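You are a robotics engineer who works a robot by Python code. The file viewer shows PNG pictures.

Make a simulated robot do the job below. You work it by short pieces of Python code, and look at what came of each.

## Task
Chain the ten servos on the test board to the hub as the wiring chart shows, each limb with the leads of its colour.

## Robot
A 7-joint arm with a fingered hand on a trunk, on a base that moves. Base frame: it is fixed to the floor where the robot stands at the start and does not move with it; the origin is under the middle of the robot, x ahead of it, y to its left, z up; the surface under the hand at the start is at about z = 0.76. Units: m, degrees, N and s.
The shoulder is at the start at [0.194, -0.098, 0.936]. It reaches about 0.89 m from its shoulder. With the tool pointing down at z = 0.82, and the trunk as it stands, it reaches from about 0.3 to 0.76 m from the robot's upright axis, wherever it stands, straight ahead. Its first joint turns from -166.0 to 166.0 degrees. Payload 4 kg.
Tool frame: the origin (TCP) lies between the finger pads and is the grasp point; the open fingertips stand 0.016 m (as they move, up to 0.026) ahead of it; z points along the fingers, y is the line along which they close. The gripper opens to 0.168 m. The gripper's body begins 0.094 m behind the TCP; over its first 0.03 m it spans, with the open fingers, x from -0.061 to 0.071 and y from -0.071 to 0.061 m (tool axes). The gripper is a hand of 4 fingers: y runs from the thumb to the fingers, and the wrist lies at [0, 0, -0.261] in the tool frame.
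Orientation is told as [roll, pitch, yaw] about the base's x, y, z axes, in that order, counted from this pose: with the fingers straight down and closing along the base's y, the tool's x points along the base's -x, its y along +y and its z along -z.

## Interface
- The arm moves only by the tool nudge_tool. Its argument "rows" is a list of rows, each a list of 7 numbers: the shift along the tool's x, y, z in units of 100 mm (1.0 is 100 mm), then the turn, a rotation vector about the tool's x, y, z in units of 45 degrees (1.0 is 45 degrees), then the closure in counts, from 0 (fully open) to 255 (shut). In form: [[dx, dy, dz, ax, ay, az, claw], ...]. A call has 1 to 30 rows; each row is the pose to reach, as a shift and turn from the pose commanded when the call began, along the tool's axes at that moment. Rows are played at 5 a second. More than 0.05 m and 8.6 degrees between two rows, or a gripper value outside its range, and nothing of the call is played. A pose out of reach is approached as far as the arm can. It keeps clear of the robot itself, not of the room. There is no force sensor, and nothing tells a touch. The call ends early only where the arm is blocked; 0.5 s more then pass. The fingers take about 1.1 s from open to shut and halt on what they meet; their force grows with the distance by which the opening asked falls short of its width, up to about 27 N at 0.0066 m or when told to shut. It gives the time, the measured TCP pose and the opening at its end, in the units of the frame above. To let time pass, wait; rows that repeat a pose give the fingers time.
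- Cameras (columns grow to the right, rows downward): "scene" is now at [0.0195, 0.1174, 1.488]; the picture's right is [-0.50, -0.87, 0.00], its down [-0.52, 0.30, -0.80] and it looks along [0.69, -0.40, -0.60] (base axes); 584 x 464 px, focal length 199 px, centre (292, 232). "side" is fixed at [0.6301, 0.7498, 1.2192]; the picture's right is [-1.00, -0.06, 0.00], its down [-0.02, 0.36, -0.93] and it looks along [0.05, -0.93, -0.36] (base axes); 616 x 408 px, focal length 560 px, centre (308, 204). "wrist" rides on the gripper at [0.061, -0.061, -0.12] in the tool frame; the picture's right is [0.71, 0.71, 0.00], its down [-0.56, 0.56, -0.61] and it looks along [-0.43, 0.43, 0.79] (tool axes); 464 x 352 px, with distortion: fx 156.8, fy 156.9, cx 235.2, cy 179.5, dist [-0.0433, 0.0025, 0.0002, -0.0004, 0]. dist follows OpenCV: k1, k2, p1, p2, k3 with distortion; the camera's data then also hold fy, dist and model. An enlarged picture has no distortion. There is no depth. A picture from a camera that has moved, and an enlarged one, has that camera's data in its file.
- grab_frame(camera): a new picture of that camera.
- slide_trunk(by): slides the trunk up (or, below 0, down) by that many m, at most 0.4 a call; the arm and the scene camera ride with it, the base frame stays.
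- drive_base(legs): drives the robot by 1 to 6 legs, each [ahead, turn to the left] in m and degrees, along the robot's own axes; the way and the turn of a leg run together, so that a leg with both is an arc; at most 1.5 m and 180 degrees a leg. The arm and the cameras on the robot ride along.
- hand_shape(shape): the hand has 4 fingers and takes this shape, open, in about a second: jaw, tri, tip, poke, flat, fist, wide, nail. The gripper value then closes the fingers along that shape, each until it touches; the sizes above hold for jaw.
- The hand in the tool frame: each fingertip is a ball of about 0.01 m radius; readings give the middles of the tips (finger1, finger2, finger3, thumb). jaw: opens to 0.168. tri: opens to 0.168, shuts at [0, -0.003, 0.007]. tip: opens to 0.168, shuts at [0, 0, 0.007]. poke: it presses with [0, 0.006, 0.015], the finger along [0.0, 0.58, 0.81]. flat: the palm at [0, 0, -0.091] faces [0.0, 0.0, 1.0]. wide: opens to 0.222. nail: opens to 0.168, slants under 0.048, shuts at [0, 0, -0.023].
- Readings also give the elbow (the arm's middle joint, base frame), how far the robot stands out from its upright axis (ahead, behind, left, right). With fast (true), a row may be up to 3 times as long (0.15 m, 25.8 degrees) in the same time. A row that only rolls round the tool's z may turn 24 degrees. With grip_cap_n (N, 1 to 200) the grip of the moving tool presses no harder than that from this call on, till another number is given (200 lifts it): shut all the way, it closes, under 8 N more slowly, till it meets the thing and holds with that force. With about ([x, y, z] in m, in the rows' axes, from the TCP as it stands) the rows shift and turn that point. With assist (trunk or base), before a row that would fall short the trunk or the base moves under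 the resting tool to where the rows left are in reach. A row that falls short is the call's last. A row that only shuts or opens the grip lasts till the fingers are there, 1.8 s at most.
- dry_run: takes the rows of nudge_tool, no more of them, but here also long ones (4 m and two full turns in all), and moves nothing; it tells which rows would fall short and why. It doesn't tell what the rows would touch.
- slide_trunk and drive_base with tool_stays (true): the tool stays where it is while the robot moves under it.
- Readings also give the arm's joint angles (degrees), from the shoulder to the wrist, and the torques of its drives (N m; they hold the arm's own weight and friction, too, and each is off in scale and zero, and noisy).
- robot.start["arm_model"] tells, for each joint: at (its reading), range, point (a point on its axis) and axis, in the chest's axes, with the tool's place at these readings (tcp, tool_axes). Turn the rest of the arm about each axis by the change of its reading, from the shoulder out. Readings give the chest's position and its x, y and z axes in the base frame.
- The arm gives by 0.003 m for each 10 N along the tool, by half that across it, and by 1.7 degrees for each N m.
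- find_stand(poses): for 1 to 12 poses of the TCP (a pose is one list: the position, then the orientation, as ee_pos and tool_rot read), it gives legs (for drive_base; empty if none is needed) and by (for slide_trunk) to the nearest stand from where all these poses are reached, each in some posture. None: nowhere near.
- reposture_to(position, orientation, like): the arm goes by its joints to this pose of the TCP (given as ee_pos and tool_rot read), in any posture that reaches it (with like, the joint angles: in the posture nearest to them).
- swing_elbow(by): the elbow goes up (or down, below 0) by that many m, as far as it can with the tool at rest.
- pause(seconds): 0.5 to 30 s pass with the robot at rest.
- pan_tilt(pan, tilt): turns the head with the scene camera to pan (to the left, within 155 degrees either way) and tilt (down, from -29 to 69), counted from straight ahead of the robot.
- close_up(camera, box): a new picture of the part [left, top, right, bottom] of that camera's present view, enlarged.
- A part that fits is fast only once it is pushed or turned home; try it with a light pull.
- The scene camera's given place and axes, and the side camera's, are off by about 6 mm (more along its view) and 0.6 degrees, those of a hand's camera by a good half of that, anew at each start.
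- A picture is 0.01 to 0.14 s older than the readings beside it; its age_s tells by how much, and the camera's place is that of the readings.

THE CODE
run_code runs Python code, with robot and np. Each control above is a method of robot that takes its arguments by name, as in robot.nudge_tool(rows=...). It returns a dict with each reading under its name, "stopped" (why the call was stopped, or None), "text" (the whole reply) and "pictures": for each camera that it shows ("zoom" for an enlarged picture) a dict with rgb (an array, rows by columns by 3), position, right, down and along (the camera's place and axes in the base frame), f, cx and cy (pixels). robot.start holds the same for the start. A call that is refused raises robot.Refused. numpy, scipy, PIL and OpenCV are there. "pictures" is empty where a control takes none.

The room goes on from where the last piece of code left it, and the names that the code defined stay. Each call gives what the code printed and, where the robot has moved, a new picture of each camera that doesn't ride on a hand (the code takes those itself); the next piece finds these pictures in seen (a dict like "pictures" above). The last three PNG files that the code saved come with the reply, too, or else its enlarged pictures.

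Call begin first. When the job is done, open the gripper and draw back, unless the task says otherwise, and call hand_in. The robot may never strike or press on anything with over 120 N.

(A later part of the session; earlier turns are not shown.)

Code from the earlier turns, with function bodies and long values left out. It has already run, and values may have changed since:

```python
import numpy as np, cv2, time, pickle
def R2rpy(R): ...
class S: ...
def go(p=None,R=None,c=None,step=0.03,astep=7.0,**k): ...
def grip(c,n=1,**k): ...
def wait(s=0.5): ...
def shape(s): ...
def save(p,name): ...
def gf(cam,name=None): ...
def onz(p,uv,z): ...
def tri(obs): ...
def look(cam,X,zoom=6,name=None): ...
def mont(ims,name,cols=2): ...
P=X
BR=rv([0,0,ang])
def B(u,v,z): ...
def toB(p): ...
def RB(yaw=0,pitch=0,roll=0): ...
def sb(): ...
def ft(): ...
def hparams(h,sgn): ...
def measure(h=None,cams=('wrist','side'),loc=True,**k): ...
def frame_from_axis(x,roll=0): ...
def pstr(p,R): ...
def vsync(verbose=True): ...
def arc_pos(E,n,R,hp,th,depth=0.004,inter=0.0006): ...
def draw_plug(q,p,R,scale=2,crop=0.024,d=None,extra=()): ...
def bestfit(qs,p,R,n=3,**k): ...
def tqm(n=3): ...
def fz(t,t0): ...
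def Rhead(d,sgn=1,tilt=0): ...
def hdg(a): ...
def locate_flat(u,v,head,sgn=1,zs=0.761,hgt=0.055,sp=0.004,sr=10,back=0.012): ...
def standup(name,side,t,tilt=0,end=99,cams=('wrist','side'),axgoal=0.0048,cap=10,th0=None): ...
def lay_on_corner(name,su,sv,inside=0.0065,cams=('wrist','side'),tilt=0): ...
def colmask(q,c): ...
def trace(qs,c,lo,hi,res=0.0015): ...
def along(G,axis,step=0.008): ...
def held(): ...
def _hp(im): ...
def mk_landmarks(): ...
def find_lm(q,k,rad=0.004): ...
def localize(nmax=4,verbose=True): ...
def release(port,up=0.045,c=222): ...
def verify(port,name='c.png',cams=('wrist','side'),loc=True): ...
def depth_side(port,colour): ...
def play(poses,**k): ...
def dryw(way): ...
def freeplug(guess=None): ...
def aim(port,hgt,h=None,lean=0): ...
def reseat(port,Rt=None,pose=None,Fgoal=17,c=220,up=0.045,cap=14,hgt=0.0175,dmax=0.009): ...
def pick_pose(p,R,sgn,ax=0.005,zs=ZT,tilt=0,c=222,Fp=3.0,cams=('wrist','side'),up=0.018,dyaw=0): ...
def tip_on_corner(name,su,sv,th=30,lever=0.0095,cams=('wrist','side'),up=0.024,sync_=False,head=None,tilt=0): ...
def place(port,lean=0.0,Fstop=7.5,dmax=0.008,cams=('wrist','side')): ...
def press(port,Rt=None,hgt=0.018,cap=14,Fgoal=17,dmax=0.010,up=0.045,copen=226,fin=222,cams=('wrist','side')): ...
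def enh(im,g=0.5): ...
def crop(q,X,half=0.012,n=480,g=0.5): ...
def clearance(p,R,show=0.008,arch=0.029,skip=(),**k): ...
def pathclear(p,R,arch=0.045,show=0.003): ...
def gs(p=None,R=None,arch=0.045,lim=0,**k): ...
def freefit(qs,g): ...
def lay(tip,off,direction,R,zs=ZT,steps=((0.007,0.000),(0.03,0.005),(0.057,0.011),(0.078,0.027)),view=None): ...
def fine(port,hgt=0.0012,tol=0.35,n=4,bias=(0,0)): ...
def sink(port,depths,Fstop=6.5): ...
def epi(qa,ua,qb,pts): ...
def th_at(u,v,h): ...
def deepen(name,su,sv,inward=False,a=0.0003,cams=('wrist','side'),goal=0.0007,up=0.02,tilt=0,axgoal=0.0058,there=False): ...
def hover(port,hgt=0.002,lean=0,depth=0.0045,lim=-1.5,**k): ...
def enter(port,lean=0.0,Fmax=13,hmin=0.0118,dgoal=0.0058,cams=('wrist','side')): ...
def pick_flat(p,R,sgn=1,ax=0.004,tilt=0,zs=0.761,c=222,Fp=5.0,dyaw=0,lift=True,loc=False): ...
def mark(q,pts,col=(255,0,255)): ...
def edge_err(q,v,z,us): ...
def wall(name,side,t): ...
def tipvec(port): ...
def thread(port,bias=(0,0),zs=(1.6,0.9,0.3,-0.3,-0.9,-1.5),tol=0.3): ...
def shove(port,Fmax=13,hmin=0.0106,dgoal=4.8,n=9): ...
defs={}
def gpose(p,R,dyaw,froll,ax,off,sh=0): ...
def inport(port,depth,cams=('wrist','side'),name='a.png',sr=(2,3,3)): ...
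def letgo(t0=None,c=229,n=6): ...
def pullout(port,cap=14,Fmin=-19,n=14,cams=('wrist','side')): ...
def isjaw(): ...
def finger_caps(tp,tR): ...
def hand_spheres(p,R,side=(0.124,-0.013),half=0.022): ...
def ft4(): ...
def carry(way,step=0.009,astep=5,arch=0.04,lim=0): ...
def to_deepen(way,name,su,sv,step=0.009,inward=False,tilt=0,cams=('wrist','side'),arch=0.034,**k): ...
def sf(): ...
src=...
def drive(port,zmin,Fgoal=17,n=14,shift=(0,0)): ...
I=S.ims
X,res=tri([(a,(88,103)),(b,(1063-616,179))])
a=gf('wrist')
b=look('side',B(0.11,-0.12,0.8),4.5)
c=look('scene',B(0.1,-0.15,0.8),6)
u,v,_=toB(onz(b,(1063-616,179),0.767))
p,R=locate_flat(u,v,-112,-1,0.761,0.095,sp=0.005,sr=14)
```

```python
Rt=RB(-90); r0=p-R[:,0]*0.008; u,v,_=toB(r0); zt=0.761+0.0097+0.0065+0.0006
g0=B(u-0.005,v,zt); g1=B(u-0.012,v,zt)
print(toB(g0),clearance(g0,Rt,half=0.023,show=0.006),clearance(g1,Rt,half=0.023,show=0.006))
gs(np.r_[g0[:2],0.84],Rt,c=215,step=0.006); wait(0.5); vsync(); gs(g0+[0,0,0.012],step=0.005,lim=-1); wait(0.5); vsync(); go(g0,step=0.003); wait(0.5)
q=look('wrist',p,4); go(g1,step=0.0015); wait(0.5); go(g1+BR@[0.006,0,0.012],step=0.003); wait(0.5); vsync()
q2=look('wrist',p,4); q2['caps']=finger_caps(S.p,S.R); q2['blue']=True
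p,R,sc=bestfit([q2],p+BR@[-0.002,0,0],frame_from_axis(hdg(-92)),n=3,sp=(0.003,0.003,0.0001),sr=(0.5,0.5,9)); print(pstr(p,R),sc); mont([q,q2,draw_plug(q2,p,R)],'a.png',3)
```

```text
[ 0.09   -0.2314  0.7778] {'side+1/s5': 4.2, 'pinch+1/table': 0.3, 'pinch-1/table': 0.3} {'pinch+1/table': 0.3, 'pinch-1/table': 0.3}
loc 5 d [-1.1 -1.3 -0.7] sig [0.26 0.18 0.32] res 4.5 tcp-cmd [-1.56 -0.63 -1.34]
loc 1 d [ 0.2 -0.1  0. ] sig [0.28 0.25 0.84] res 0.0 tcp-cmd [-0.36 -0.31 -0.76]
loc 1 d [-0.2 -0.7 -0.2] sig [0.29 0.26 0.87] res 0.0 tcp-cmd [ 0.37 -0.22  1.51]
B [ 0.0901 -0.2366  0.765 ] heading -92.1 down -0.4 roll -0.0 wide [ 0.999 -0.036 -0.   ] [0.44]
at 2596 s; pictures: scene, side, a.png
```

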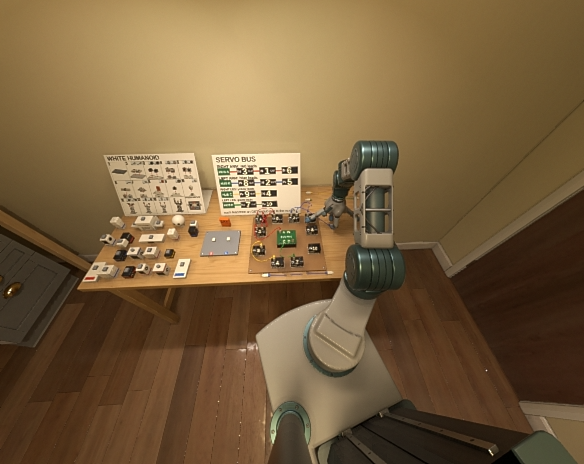

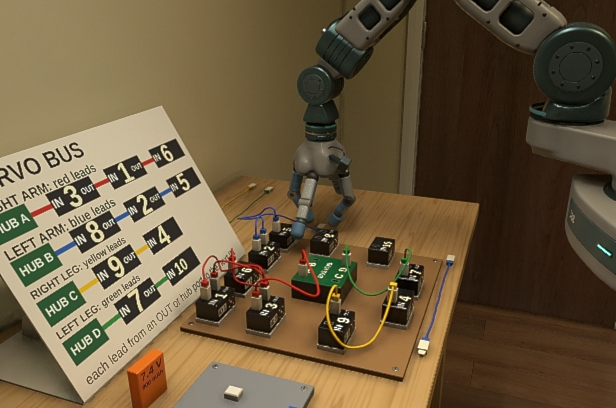

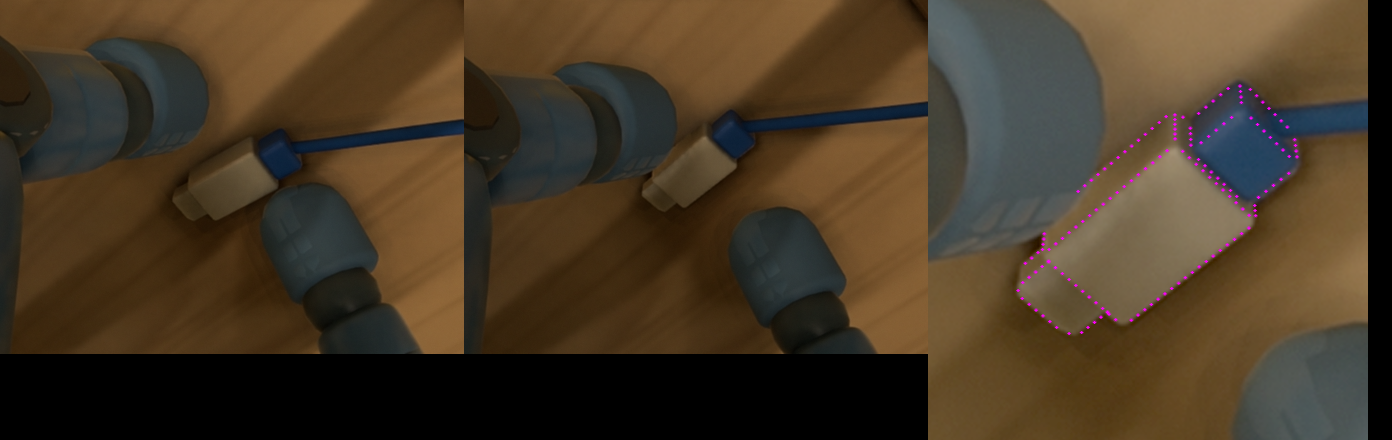

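```python
ok=pick_flat(p,R,-1,ax=0.0035,zs=0.761,Fp=7,dyaw=2.5); print(ok)
if ok: to_deepen([(B(0.088,-0.228,0.826),RB(-88)),(B(0.078,-0.195,0.83),RB(-68))],'8',1,-1,goal=0.0002); sb()
b=look('side',B(0.09,-0.12,0.8),4.5); c=look('scene',B(0.1,-0.13,0.8),6); mont([b,c],'b.png')
```

```text
{'side+1/board': 1.0}
seen B [ 0.0908 -0.235   0.765 ] heading -92.3 down -0.8 roll 0.1 wide [ 0.999 -0.04   0.002] [0.44] [(0.0, 0.0, -0.0)]
down -0.0018 7.1 w=20.8 f2=[-0.4 19.8  6.8] th=[ -0.1 -20.1   7.2] side=[124.1 -12.8] z=0.7780 tq=[-18.42, -2.79]
w=8.7 f2=[-0.6 15.   7.4] th=[  0.3 -12.9   7.4] side=[115.8  -5.2] z=0.7782 tq=[-18.53, -3.21]
w=8.4 f2=[-0.6 15.   7.4] th=[  0.3 -12.9   7.4] side=[113.   -2.7] z=0.7946 tq=[-20.81, -3.73]
{'pitch': -1.9, 'ax': 0.0028, 'off': 0.0061, 'y': 0.0001} skew -1.3 roll -2.8 [0.42] [(0.2, 3.1, -0.2)]
True
loc 8 d [-0.6 -0.  -0.2] sig [0.14 0.17 0.18] res 17.1 tcp-cmd [-2.76 -1.54  0.29]
{'pitch': -1.2, 'ax': 0.0031, 'off': 0.0065, 'y': 0.0005} skew -1.5 roll -2.1 [0.46, 0.37] [(0.0, 0.1, -0.6)]
{'pinch+1/s8': 0.8, 'pinch-1/s8': 0.8}
{'pitch': 0.0, 'ax': 0.0028, 'off': -0.0002, 'y': 0.0009} skew 0.1 roll -0.6 [0.47, 0.38] [(0.1, 0.2, -0.2)]
{'pitch': 0.3, 'ax': 0.0023, 'off': -0.0003, 'y': 0.0005} skew 0.3 roll -1.6 [0.47, 0.39] [(0.0, 0.1, -0.7)]
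w=7.9 f2=[-0.4 14.5  6.2] th=[ -0.5 -12.3   6.9] side=[111.1  -3.5] z=0.8374 tq=[-19.32, -4.12]
t 2615.6 B [ 0.0623 -0.152   0.8374] cmdB [ 0.0623 -0.152   0.8374] rotB [ -0.1  -0.3 -45. ] w 0.0079 q [54.6, -46.5, 36.3, 104.7, 0.5, 38.9, -36.0]
at 2616 s; pictures: scene, side, a.png, b.png
```

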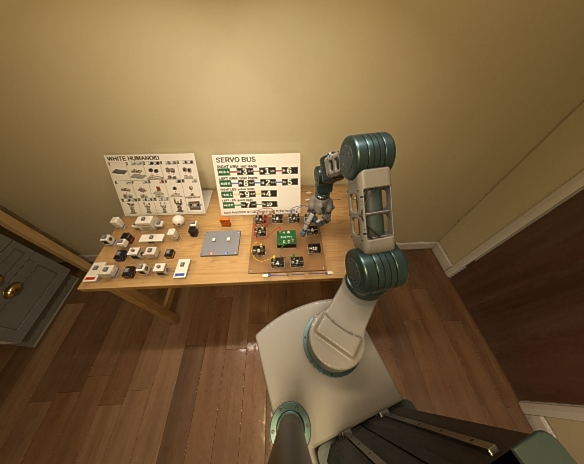

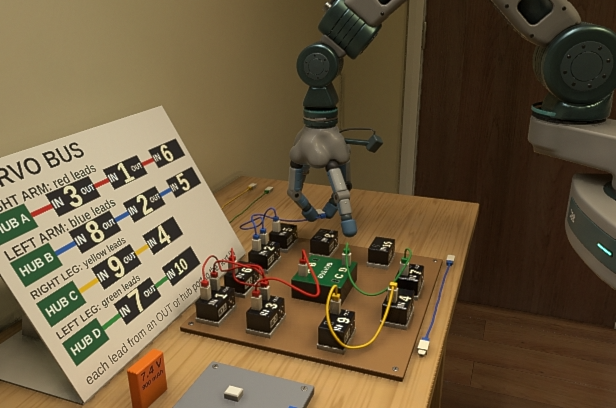

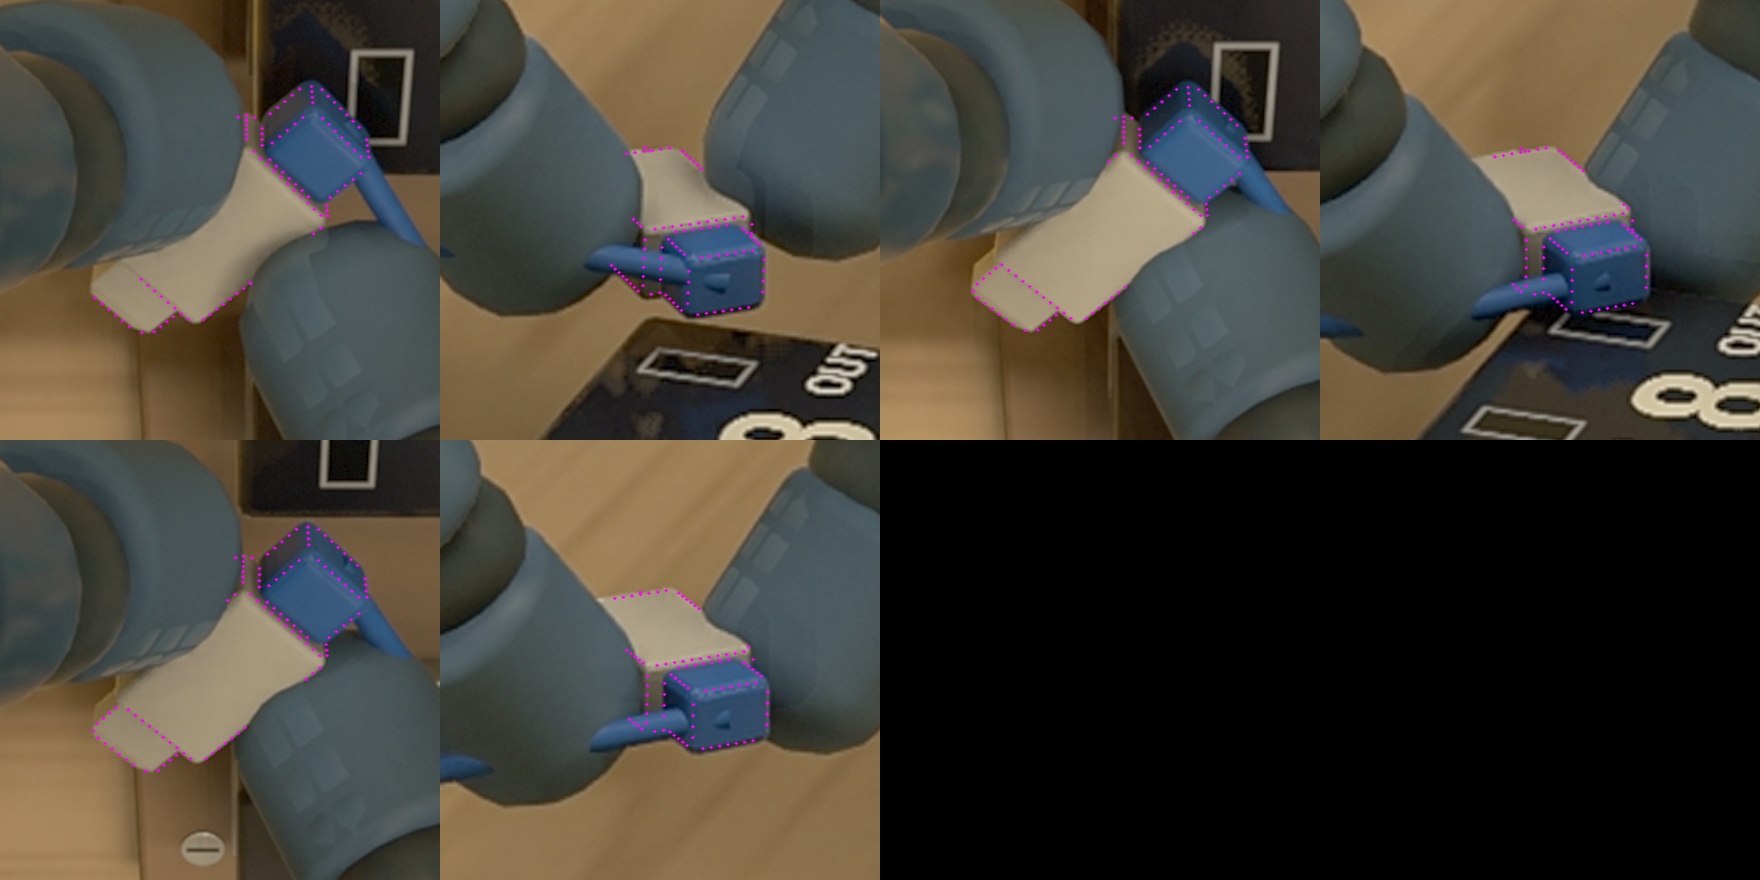

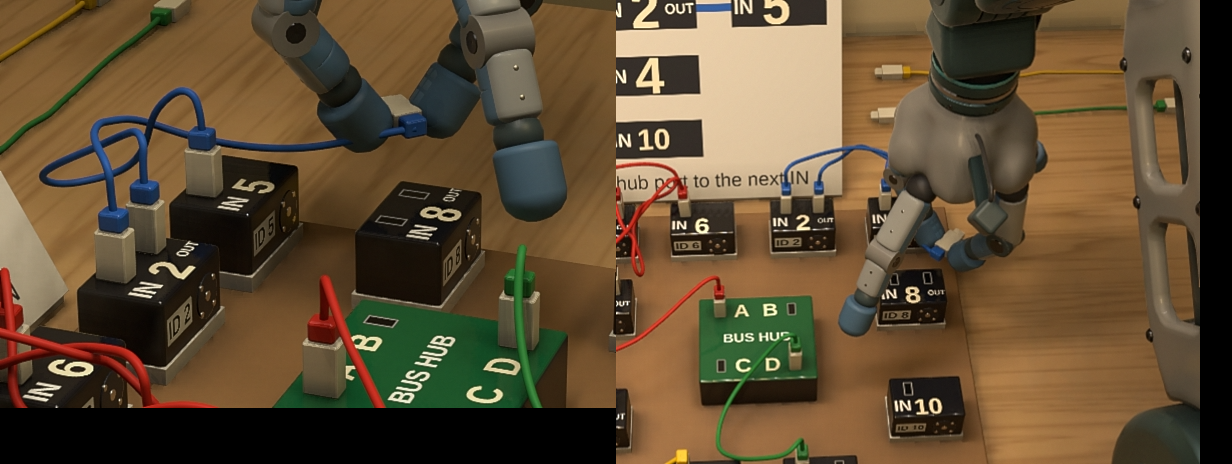

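```python
X=B(0.13,-0.11,0.835)
b=look('side',X,6); c=look('scene',X,6); a=gf('wrist'); a2=look('wrist',X,2.5)
save(cv2.resize(enh(b['rgb'],0.7),None,fx=2,fy=2,interpolation=cv2.INTER_CUBIC),'a.png'); mont([enh(a['rgb'],0.7),enh(a2['rgb'],0.7),enh(c['rgb'],0.7)],'b.png',3)
```

```text
at 2616 s; pictures: a.png, b.png
```

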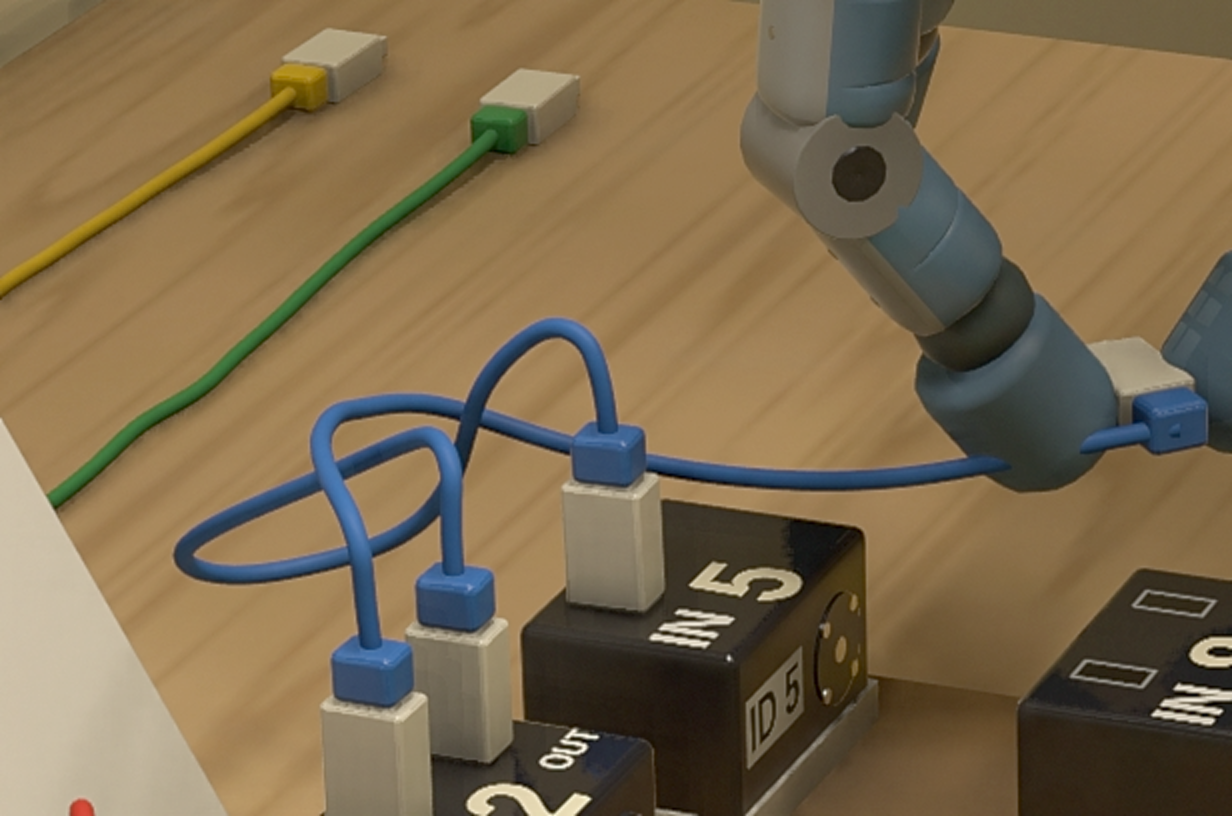

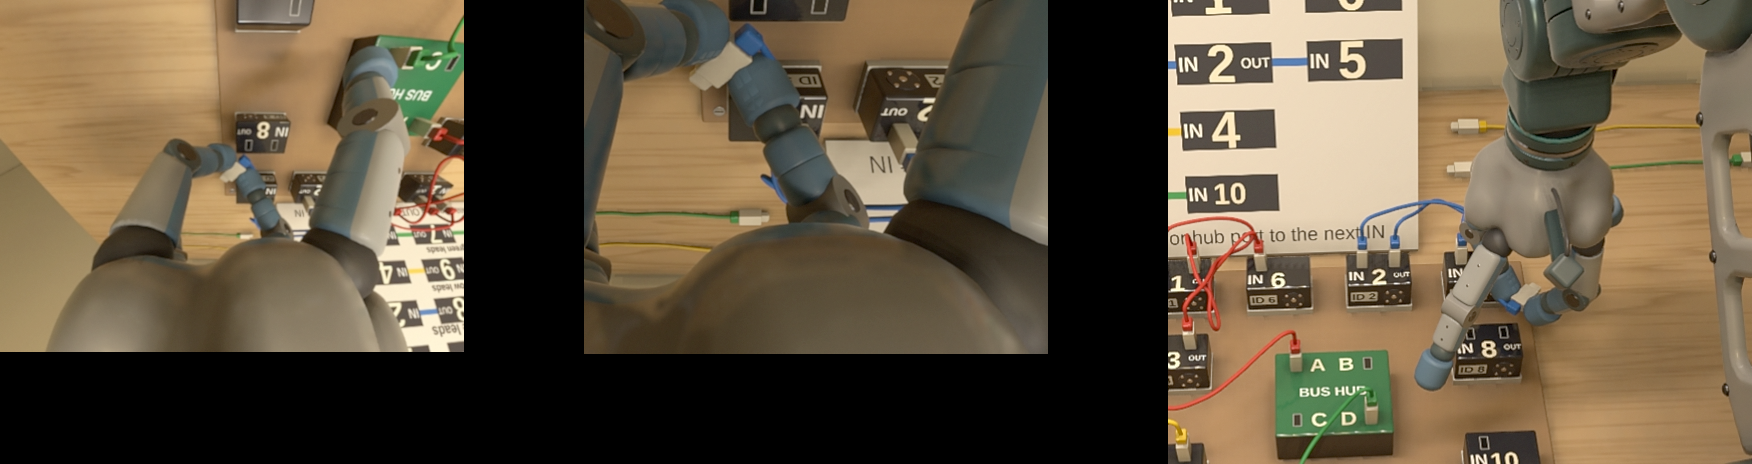

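```python
tip_on_corner('8',1,-1,th=38)
E,n=wall('8','F',-0.143); Rt=Rhead(n,-1,0); hp=hparams(S.h,-1); p0=arc_pos(E,n,Rt,hp,hp['pitch'],depth=0.003); print(toB(p0),R2rpy(BR.T@Rt))
print(clearance(p0-n*0.004,Rt,side=(0.112,-0.003),half=0.014,show=0.012))
way=[(B(0.08,-0.17,0.872),RB(-50)),(B(0.085,-0.175,0.875),RB(-120)),(B(0.088,-0.155,0.87),RB(-179)),(p0,Rt)]
print(dryw(way)); b=look('side',B(0.1,-0.12,0.82),5); save(b,'b.png')
```

```text
{}
{'pitch': 27.3, 'ax': 0.0013, 'off': -0.0023, 'y': -0.0004} skew -0.0 roll -0.9 [0.46, 0.4] [(0.0, 0.1, -0.0), (0.0, 0.1, -0.1)]
[ 0.0797 -0.1434  0.8123] [  0.   0. 180.]
{'pinch-1/s8': 10.2, 'pinch-1/s5': 12.0, 'side-1/s10': 8.3}
every row is in reach
at 2623 s; pictures: scene, side, a.png, b.png
```

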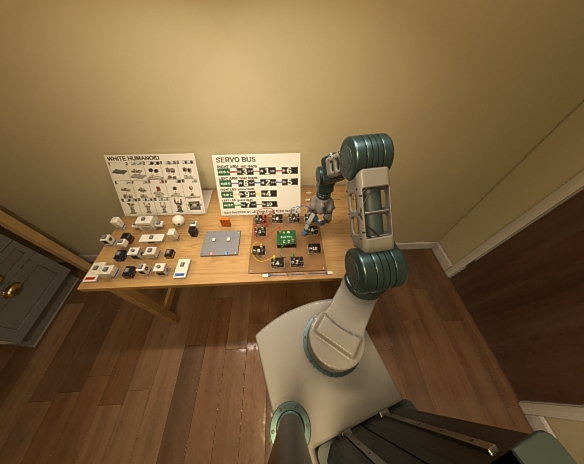

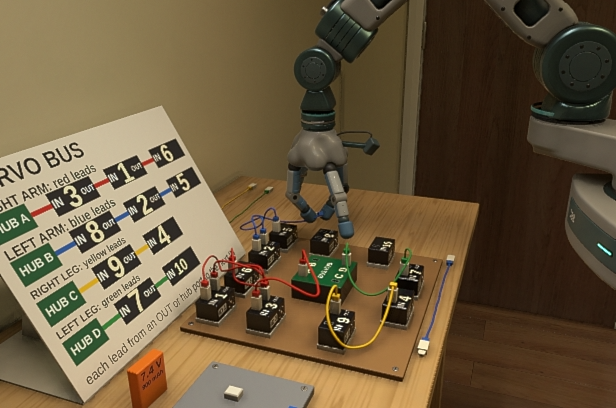

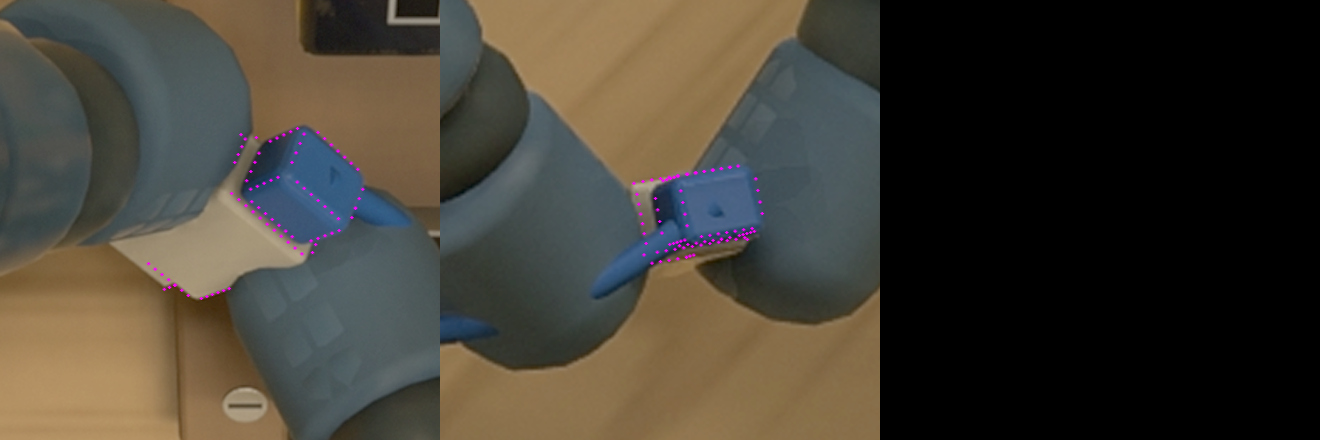

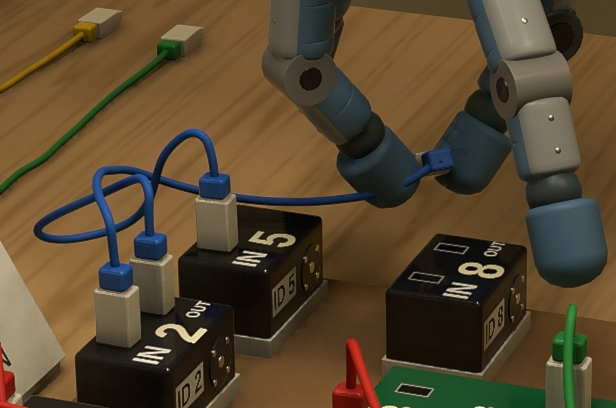

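```python
src=defs['standup'][1].replace('th0=None):','th0=None,it0=None):').replace("if th<30 else 0.0006","if th<30 else 0.0006\n    if it0 is not None: it=it0")
open('lib46.py','w').write(src); exec(src)
carry([(B(0.075,-0.165,0.868),RB(-48)),(B(0.085,-0.172,0.874),RB(-110)),(B(0.088,-0.16,0.872),RB(-179)),(B(0.085,-0.145,0.85),RB(-179.5))],step=0.006,astep=5,arch=0.052); wait(0.5); held()
b=look('side',B(0.12,-0.12,0.82),5); save(b,'b.png')
standup('8','F',-0.143,0,end=99,it0=0.0006); sb()
b2=look('side',B(0.12,-0.12,0.82),5); mont([b,b2],'b.png')
```

```text
{}
loc 9 d [-1.6 -0.3 -0.2] sig [0.13 0.12 0.11] res 26.4 tcp-cmd [-0.48 -0.41 -0.74]
{'pitch': 30.8, 'ax': 0.0018, 'off': -0.0019, 'y': -0.0003} skew 0.7 roll -2.9 [0.41, 0.39] [(0.0, 0.0, -0.0)]
{'pitch': 43.2, 'ax': 0.0013, 'off': -0.0018, 'y': -0.0007} skew -0.2 roll -1.0 [0.42, 0.38] [(0.0, 0.0, -0.0)]
{'pitch': 88.7, 'ax': 0.0011, 'off': -0.0004, 'y': 0.0003} skew 2.0 roll 0.1 [0.35, 0.17] [(0.6, 1.0, -0.2), (0.0, 0.1, -0.3), (0.0, 0.1, -0.3)]
w=7.3 f2=[-0.9 10.5  5.3] th=[  0.7 -10.9   5.9] side=[97.3  5.6] z=0.8359 tq=[-18.21, -3.89]
t 2646.1 B [ 0.0692 -0.1443  0.8359] cmdB [ 0.0692 -0.1443  0.8359] rotB [   0.1   -0.1 -180. ] w 0.0073 q [36.5, -22.9, 33.4, 110.6, 0.1, 36.1, 93.5]
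at 2646 s; pictures: scene, side, a.png, b.png
```

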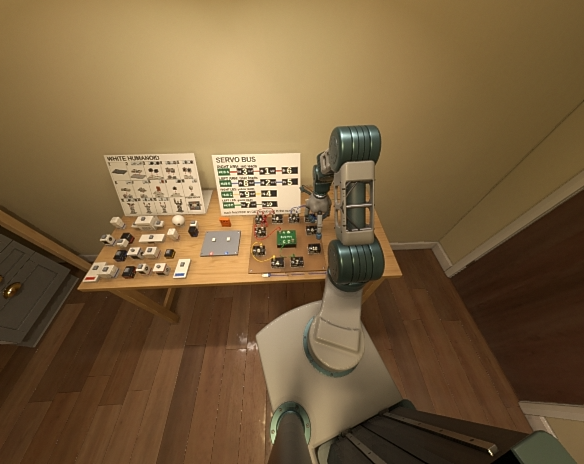

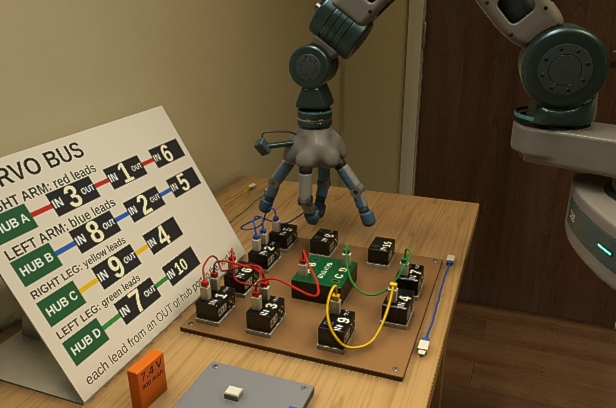

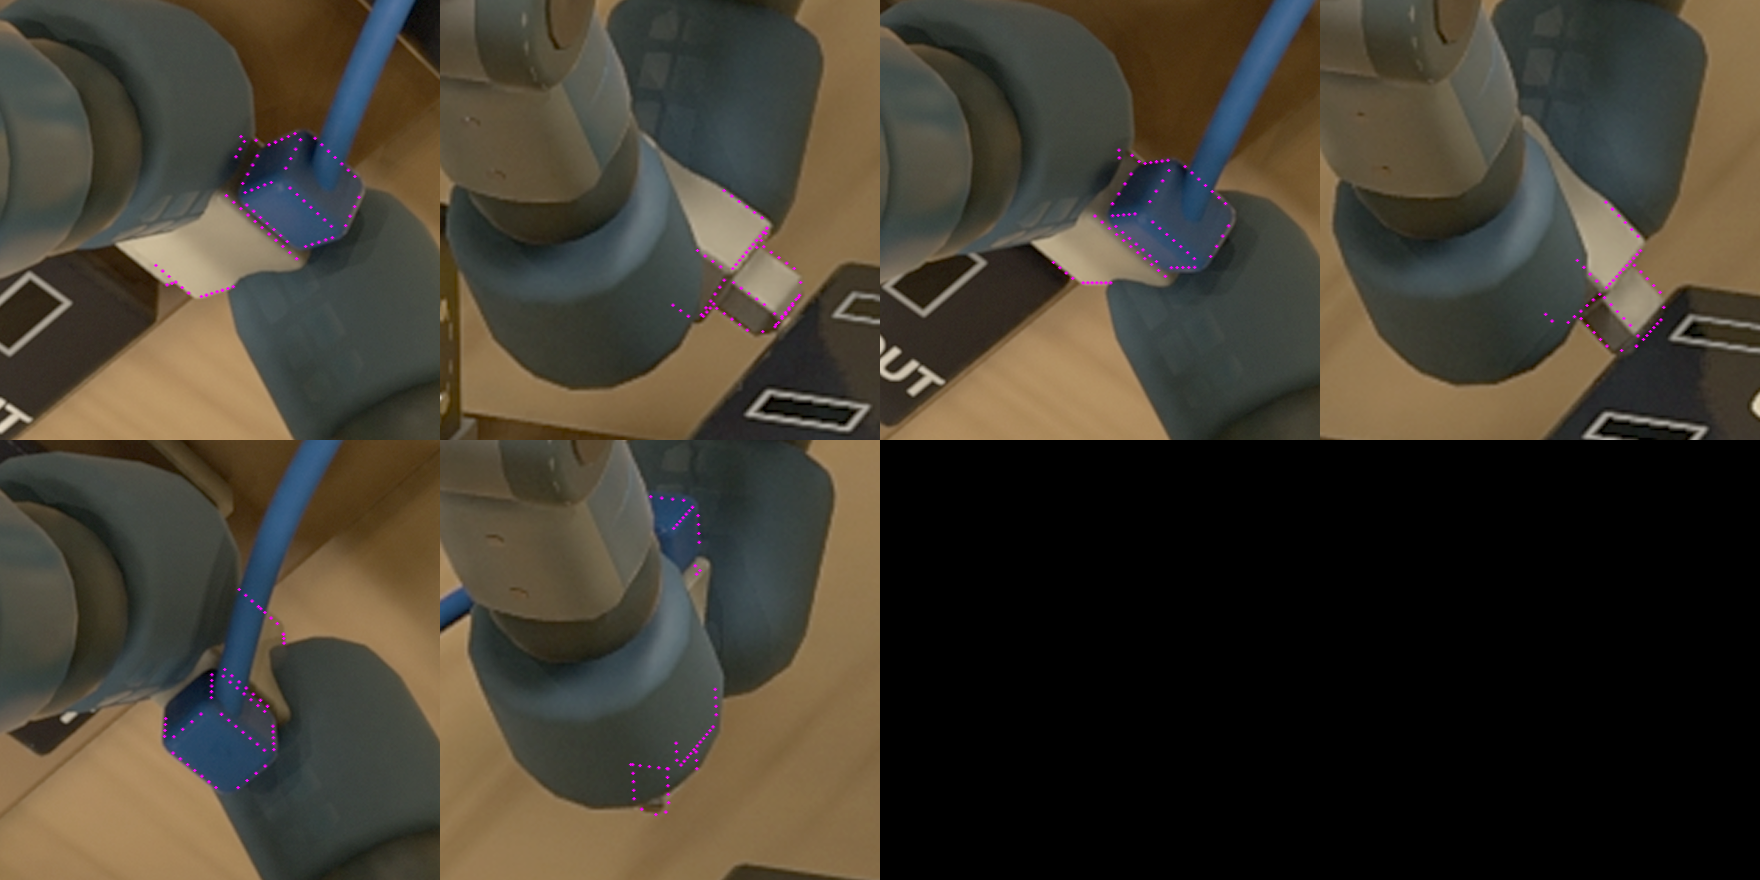

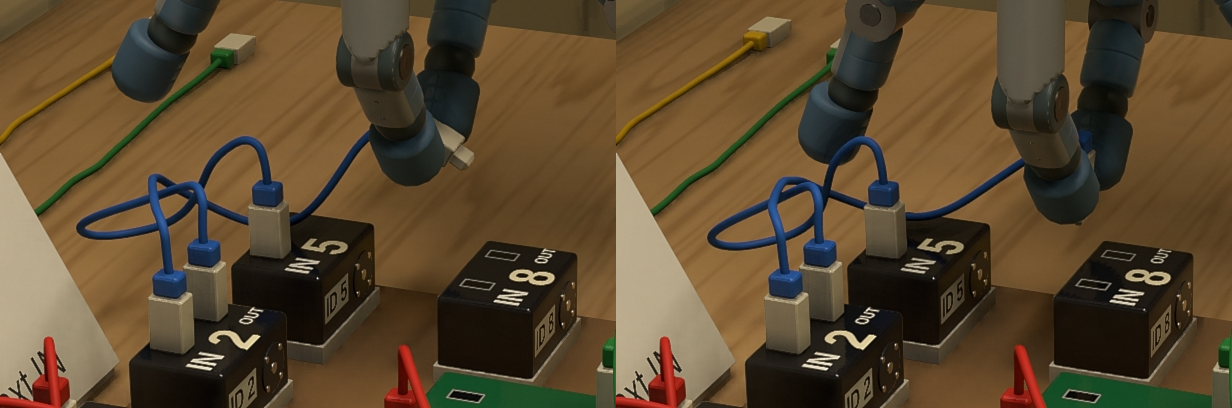

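```python
carry([(B(0.074,-0.152,0.872),RB(-179)),(B(0.072,-0.152,0.873),RB(-90)),(B(0.052,-0.139,0.86),RB(-90)),(B(0.052,-0.139,0.843),RB(-90))],step=0.005,astep=4,arch=0.052); wait(0.5); held(); vsync()
measure(loc=False,sr=(3,10,3),n=3,name=None)
hover('o8',0.002); print(ft()); sb()
a=gf('wrist'); b=look('side',B(0.1,-0.12,0.82),5); mont([a,b],'b.png')
```

```text
loc 9 d [ 0.  -0.9 -0.4] sig [0.22 0.2  0.05] res 12.9 tcp-cmd [-0.23  0.02 -0.65]
{'pitch': 88.0, 'ax': 0.0005, 'off': 0.0003, 'y': -0.0003} skew 1.0 roll 2.1 [0.34, 0.37] [(0.0, 0.1, -0.0), (0.0, 0.2, -0.5)]
rot [ -1.    2.  -92.1] {'pinch+1/s8': 3.0, 'pinch-1/s8': 3.3}
loc 10 d [ 1.1 -0.5 -0.4] sig [0.21 0.18 0.05] res 14.8 tcp-cmd [0.21 0.73 1.27]
{'pitch': 89.1, 'ax': 0.0, 'off': 0.0004, 'y': -0.0007} skew -0.4 roll 3.4 [0.37, 0.39] [(0.0, 0.0, -0.0), (0.0, 0.0, -0.0)]
  o8: tip du -0.70 dv 1.13 dz 3.83 mm; tilt about u 1.0 v 1.5 yaw 1.5
w=7.8 f2=[-0.9 10.5  5.3] th=[  0.3 -11.    5.5] side=[97.3  5.6] z=0.8305 tq=[-18.59, -3.8]
t 2662.2 B [ 0.0527 -0.1386  0.8305] cmdB [ 0.0527 -0.1386  0.8305] rotB [ -1.2   1.8 -91.9] w 0.0078 q [47.4, -37.0, 34.5, 110.0, -2.6, 36.0, 10.4]
at 2662 s; pictures: scene, side, a.png, b.png
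```

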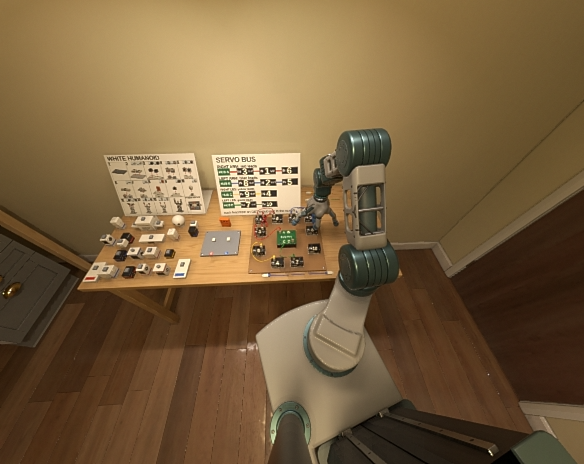

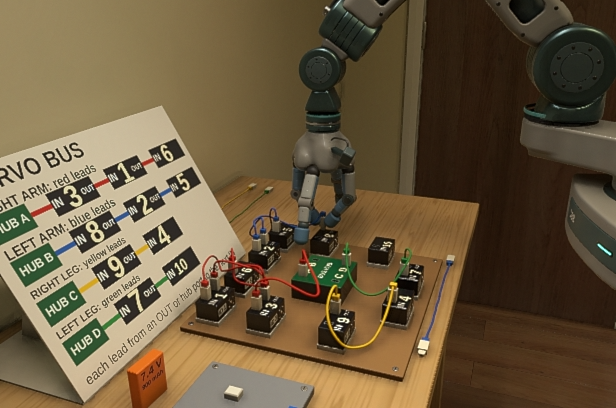

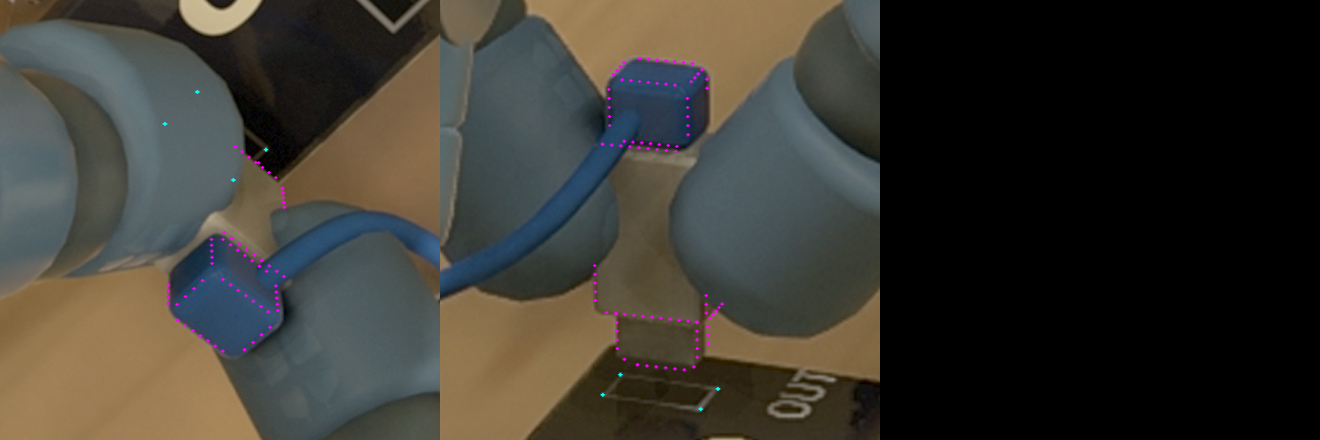

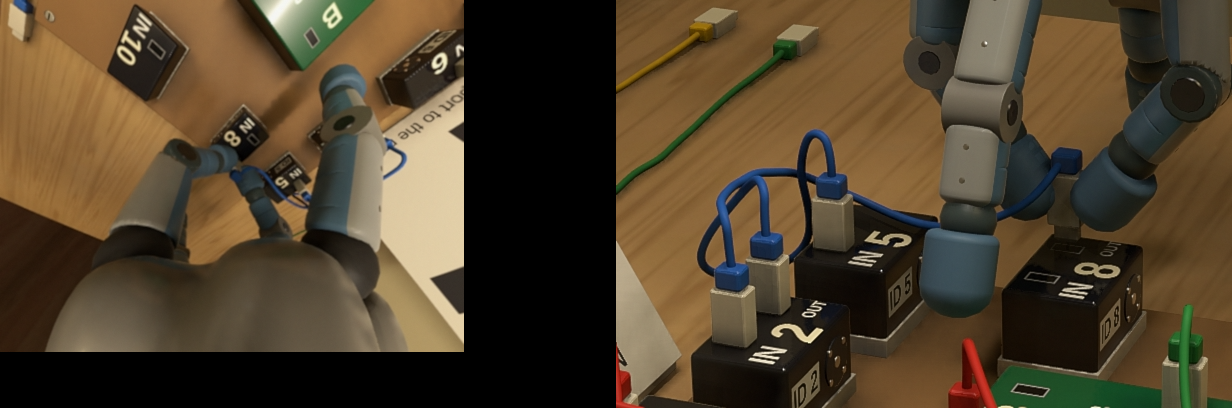

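```python
e,F=thread('o8',bias=(0,0.7)); print(e,F)
if F<6 and abs(e[0])<1.1 and abs(e[1]-0.8)<1.1 and e[2]<-0.6:
    ok=shove('o8',Fmax=12.5,dgoal=5.0,hmin=0.0104); print(ok,S.depth,ft())
```

```text
thread [(-0.1, 0.2, 1.8, 0.1), (0.1, 0.4, 1.0, 0.8), (0.1, 0.4, 0.1, 0.6), (0.1, 0.5, -0.3, 2.1), (-0.6, 1.4, -0.8, 3.5), (-0.1, 0.6, -1.0, 3.2)]
{'pitch': 90.9, 'ax': -0.0003, 'off': 0.0006, 'y': -0.0005} skew -1.2 roll 3.3 [0.34, 0.34] [(0.1, 0.3, -0.1)]
  o8: tip du -0.03 dv 1.25 dz -0.70 mm; tilt about u 1.8 v 0.9 yaw 0.5
[-0.0295  1.2513 -0.6993] 3.2
shove [(5.2, 1.2), (4.7, 1.7), (7.3, 2.3), (7.0, 2.5), (9.7, 3.0), (-2.2, 7.6)]
{'pitch': 88.4, 'ax': -0.0028, 'off': 0.0008, 'y': -0.0001} skew -0.4 roll 4.0 [0.36, 0.3] [(0.8, 0.6, -4.1), (0.7, 1.1, -4.7)]
  o8: tip du 1.24 dv 0.92 dz -5.10 mm; tilt about u -0.8 v 0.3 yaw 1.1
True 0.005099046864771473 w=8.3 f2=[ 0.3 10.5  4.4] th=[ -0.1 -10.5   4.1] side=[97.3  5.6] z=0.8188 tq=[-17.73, -3.97]
at 2686 s; pictures: scene, side, a.png
```

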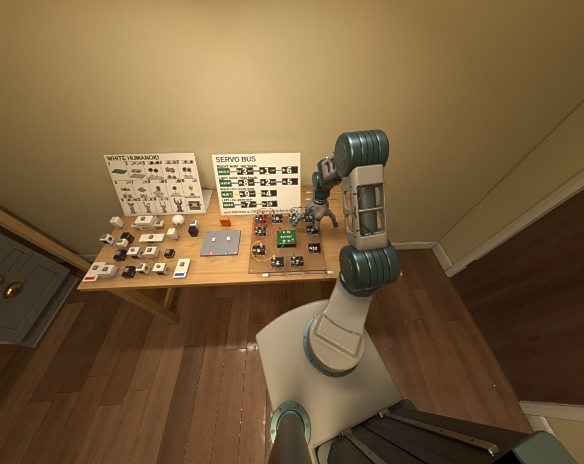

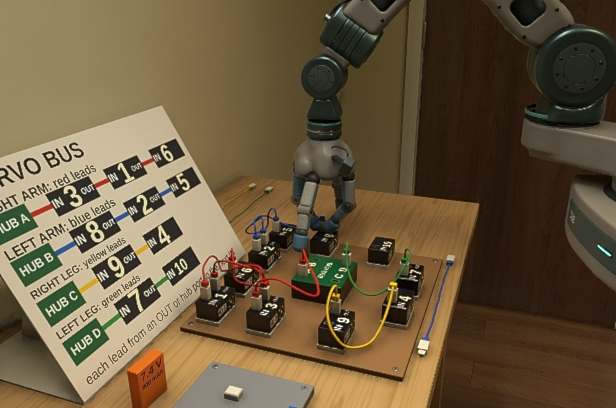

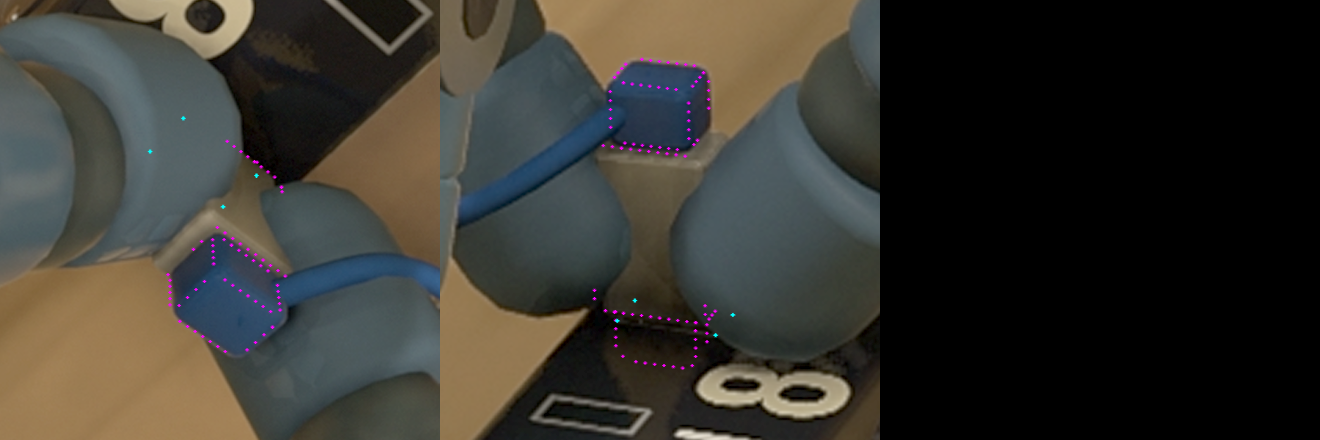

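```python
print(press('o8',RB(-90),hgt=0.0175,dmax=0.012,copen=229,duv=(0,0.0005))); sb()
b=look('side',B(0.1,-0.1,0.82),4.5); save(b,'b.png')
```

```text
w=6.7 f2=[ 0.  14.2  7.7] th=[ -0.1 -12.3   6.1] side=[114.   -4.4] z=0.8266 tq=[-19.07, -3.83]
press [(3.2, 0.3), (6.0, 1.3), (8.0, 0.2), (9.3, 0.6), (9.4, 1.5), (11.5, 3.3), (12.8, 3.4), (15.0, 3.8), (15.5, 3.5), (17.5, 3.9)]
verify [0.33, 0.35]  o8: tip du -0.09 dv 0.90 dz -6.89 mm; tilt about u 0.4 v 0.2 yaw 1.2
True
t 2706.4 B [ 0.0512 -0.138   0.8635] cmdB [ 0.0521 -0.1383  0.8642] rotB [ -0.   -0.3 -89.7] w 0.021 q [47.7, -39.7, 28.8, 110.7, 0.4, 40.7, 9.0]
at 2706 s; pictures: scene, side, c.png, b.png
```

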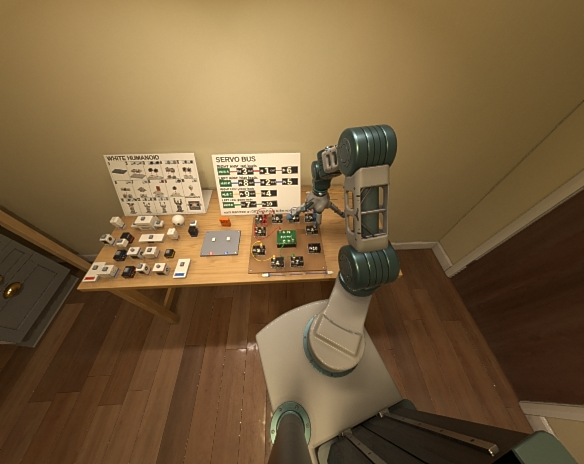

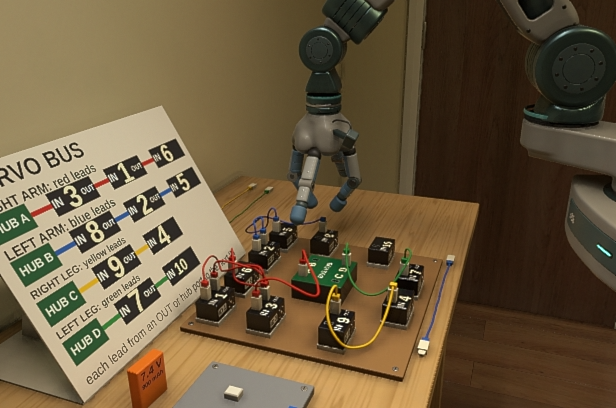

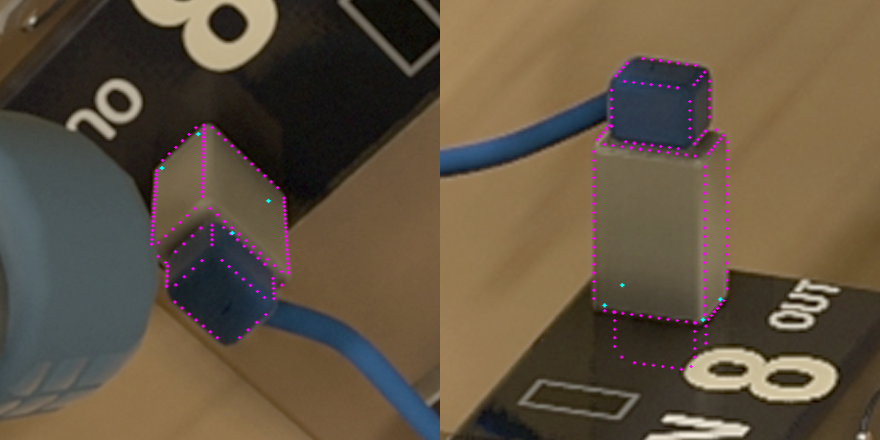

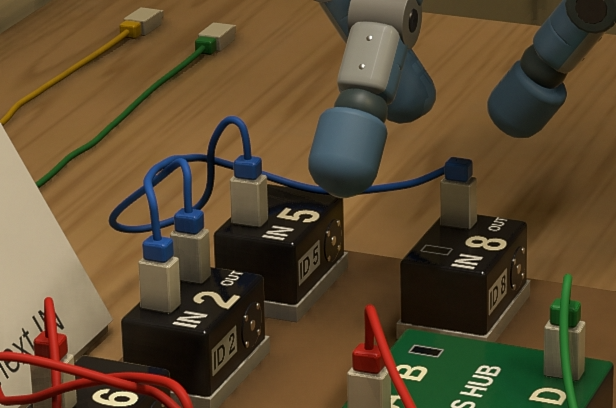

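```python
go(S.cp+[0,0,0.03],step=0.008)
way=[(B(-0.05,-0.2,0.895),RB(-90)),(B(-0.165,-0.19,0.885),RB(-90)),(B(-0.173,-0.179,0.777),RB(-90)),(B(-0.17,-0.33,0.783),RB(-90)),(B(-0.11,-0.42,0.783),RB(-50)),(B(0.03,-0.44,0.783),RB(-15))]
print(dryw(way))
carry(way[:2],step=0.015)
p,R=locate_flat(-0.173,-0.181,-90,-1,0.761,0.06,sp=0.005); sb()
```

```text
every row is in reach

found B [-0.1721 -0.18    0.765 ] heading -90.0 down -0.0 roll 0.1 wide [ 1.    -0.     0.002] [0.46] [(0.0, 0.0, -0.0), (0.0, 0.0, -0.0)]
t 2715.8 B [-0.1645 -0.1901  0.8216] cmdB [-0.1646 -0.1894  0.821 ] rotB [ -0.1  -0.3 -89.9] w 0.0285 q [85.8, -87.3, 15.1, 142.4, 0.3, 22.7, 18.6]
at 2716 s; pictures: scene, side, a.png
```

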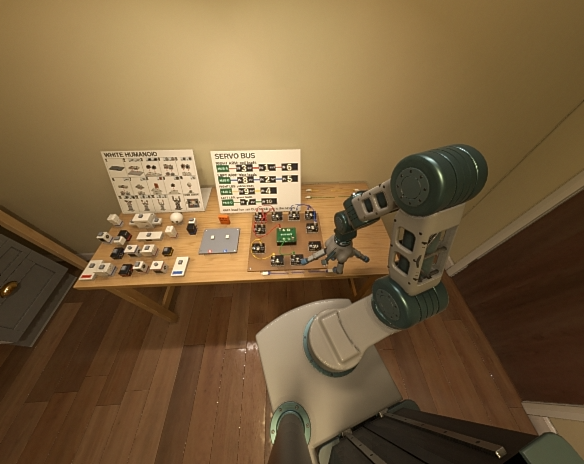

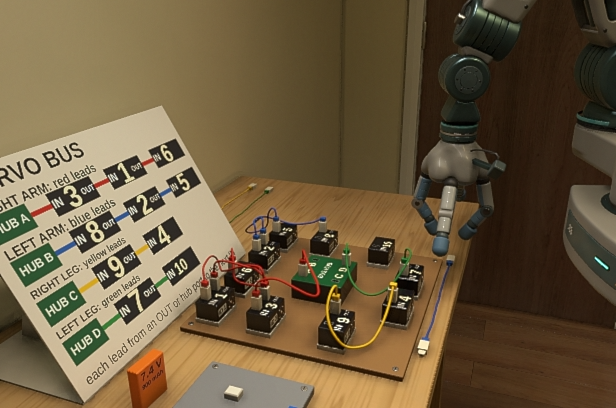

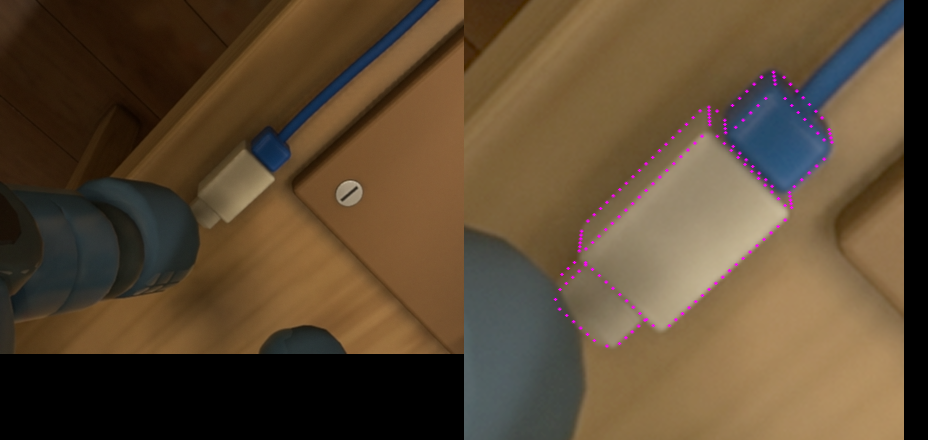

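```python
ok=pick_flat(p,R,-1,ax=0.0,zs=0.761,Fp=7,lift=False); print(ok)
z=S.g[2]+0.007
way=[(B(-0.172,-0.183,z),RB(-90)),(B(-0.17,-0.32,z),RB(-88)),(B(-0.145,-0.385,z),RB(-72)),(B(-0.09,-0.425,z),RB(-50)),(B(-0.03,-0.44,z),RB(-35)),(B(0.03,-0.44,z),RB(-25))]
carry(way,step=0.011,lim=-1); print(ft())
go(S.cp-[0,0,0.0035],step=0.002); grip(212); wait(0.5); go(S.cp+[0,0,0.06],step=0.008)
b=look('side',B(-0.08,-0.3,0.77),3.5); c=look('scene',B(-0.08,-0.3,0.77),5); mont([b,c],'b.png')
```

```text
{}
seen B [-0.1717 -0.1802  0.765 ] heading -90.0 down -0.3 roll 0.2 wide [ 1.    -0.001  0.003] [0.45] [(0.0, 0.0, -0.0)]
down -0.001 12.4 w=22.9 f2=[-0.2 20.   6. ] th=[ -0.3 -20.1   6.3] side=[124.  -13.1] z=0.7766 tq=[-8.61, -1.59]
w=10.6 f2=[-0.1 15.   6. ] th=[  0.  -13.    6.2] side=[118.1  -7.8] z=0.7759 tq=[-9.68, -1.99]
w=8.9 f2=[-0.3 14.9  6.5] th=[ -0.1 -13.4   7. ] side=[112.6  -2.9] z=0.7794 tq=[-11.73, -2.78]
{'pitch': -1.5, 'ax': -0.0007, 'off': 0.0059, 'y': 0.0005} skew -0.9 roll 2.8 [0.39] [(0.0, 0.1, -0.1)]
True
w=8.7 f2=[-0.3 14.9  6.5] th=[ -0.1 -13.4   7. ] side=[112.6  -2.9] z=0.7818 tq=[-23.36, -4.55]
at 2738 s; pictures: scene, side, a.png, b.png
```

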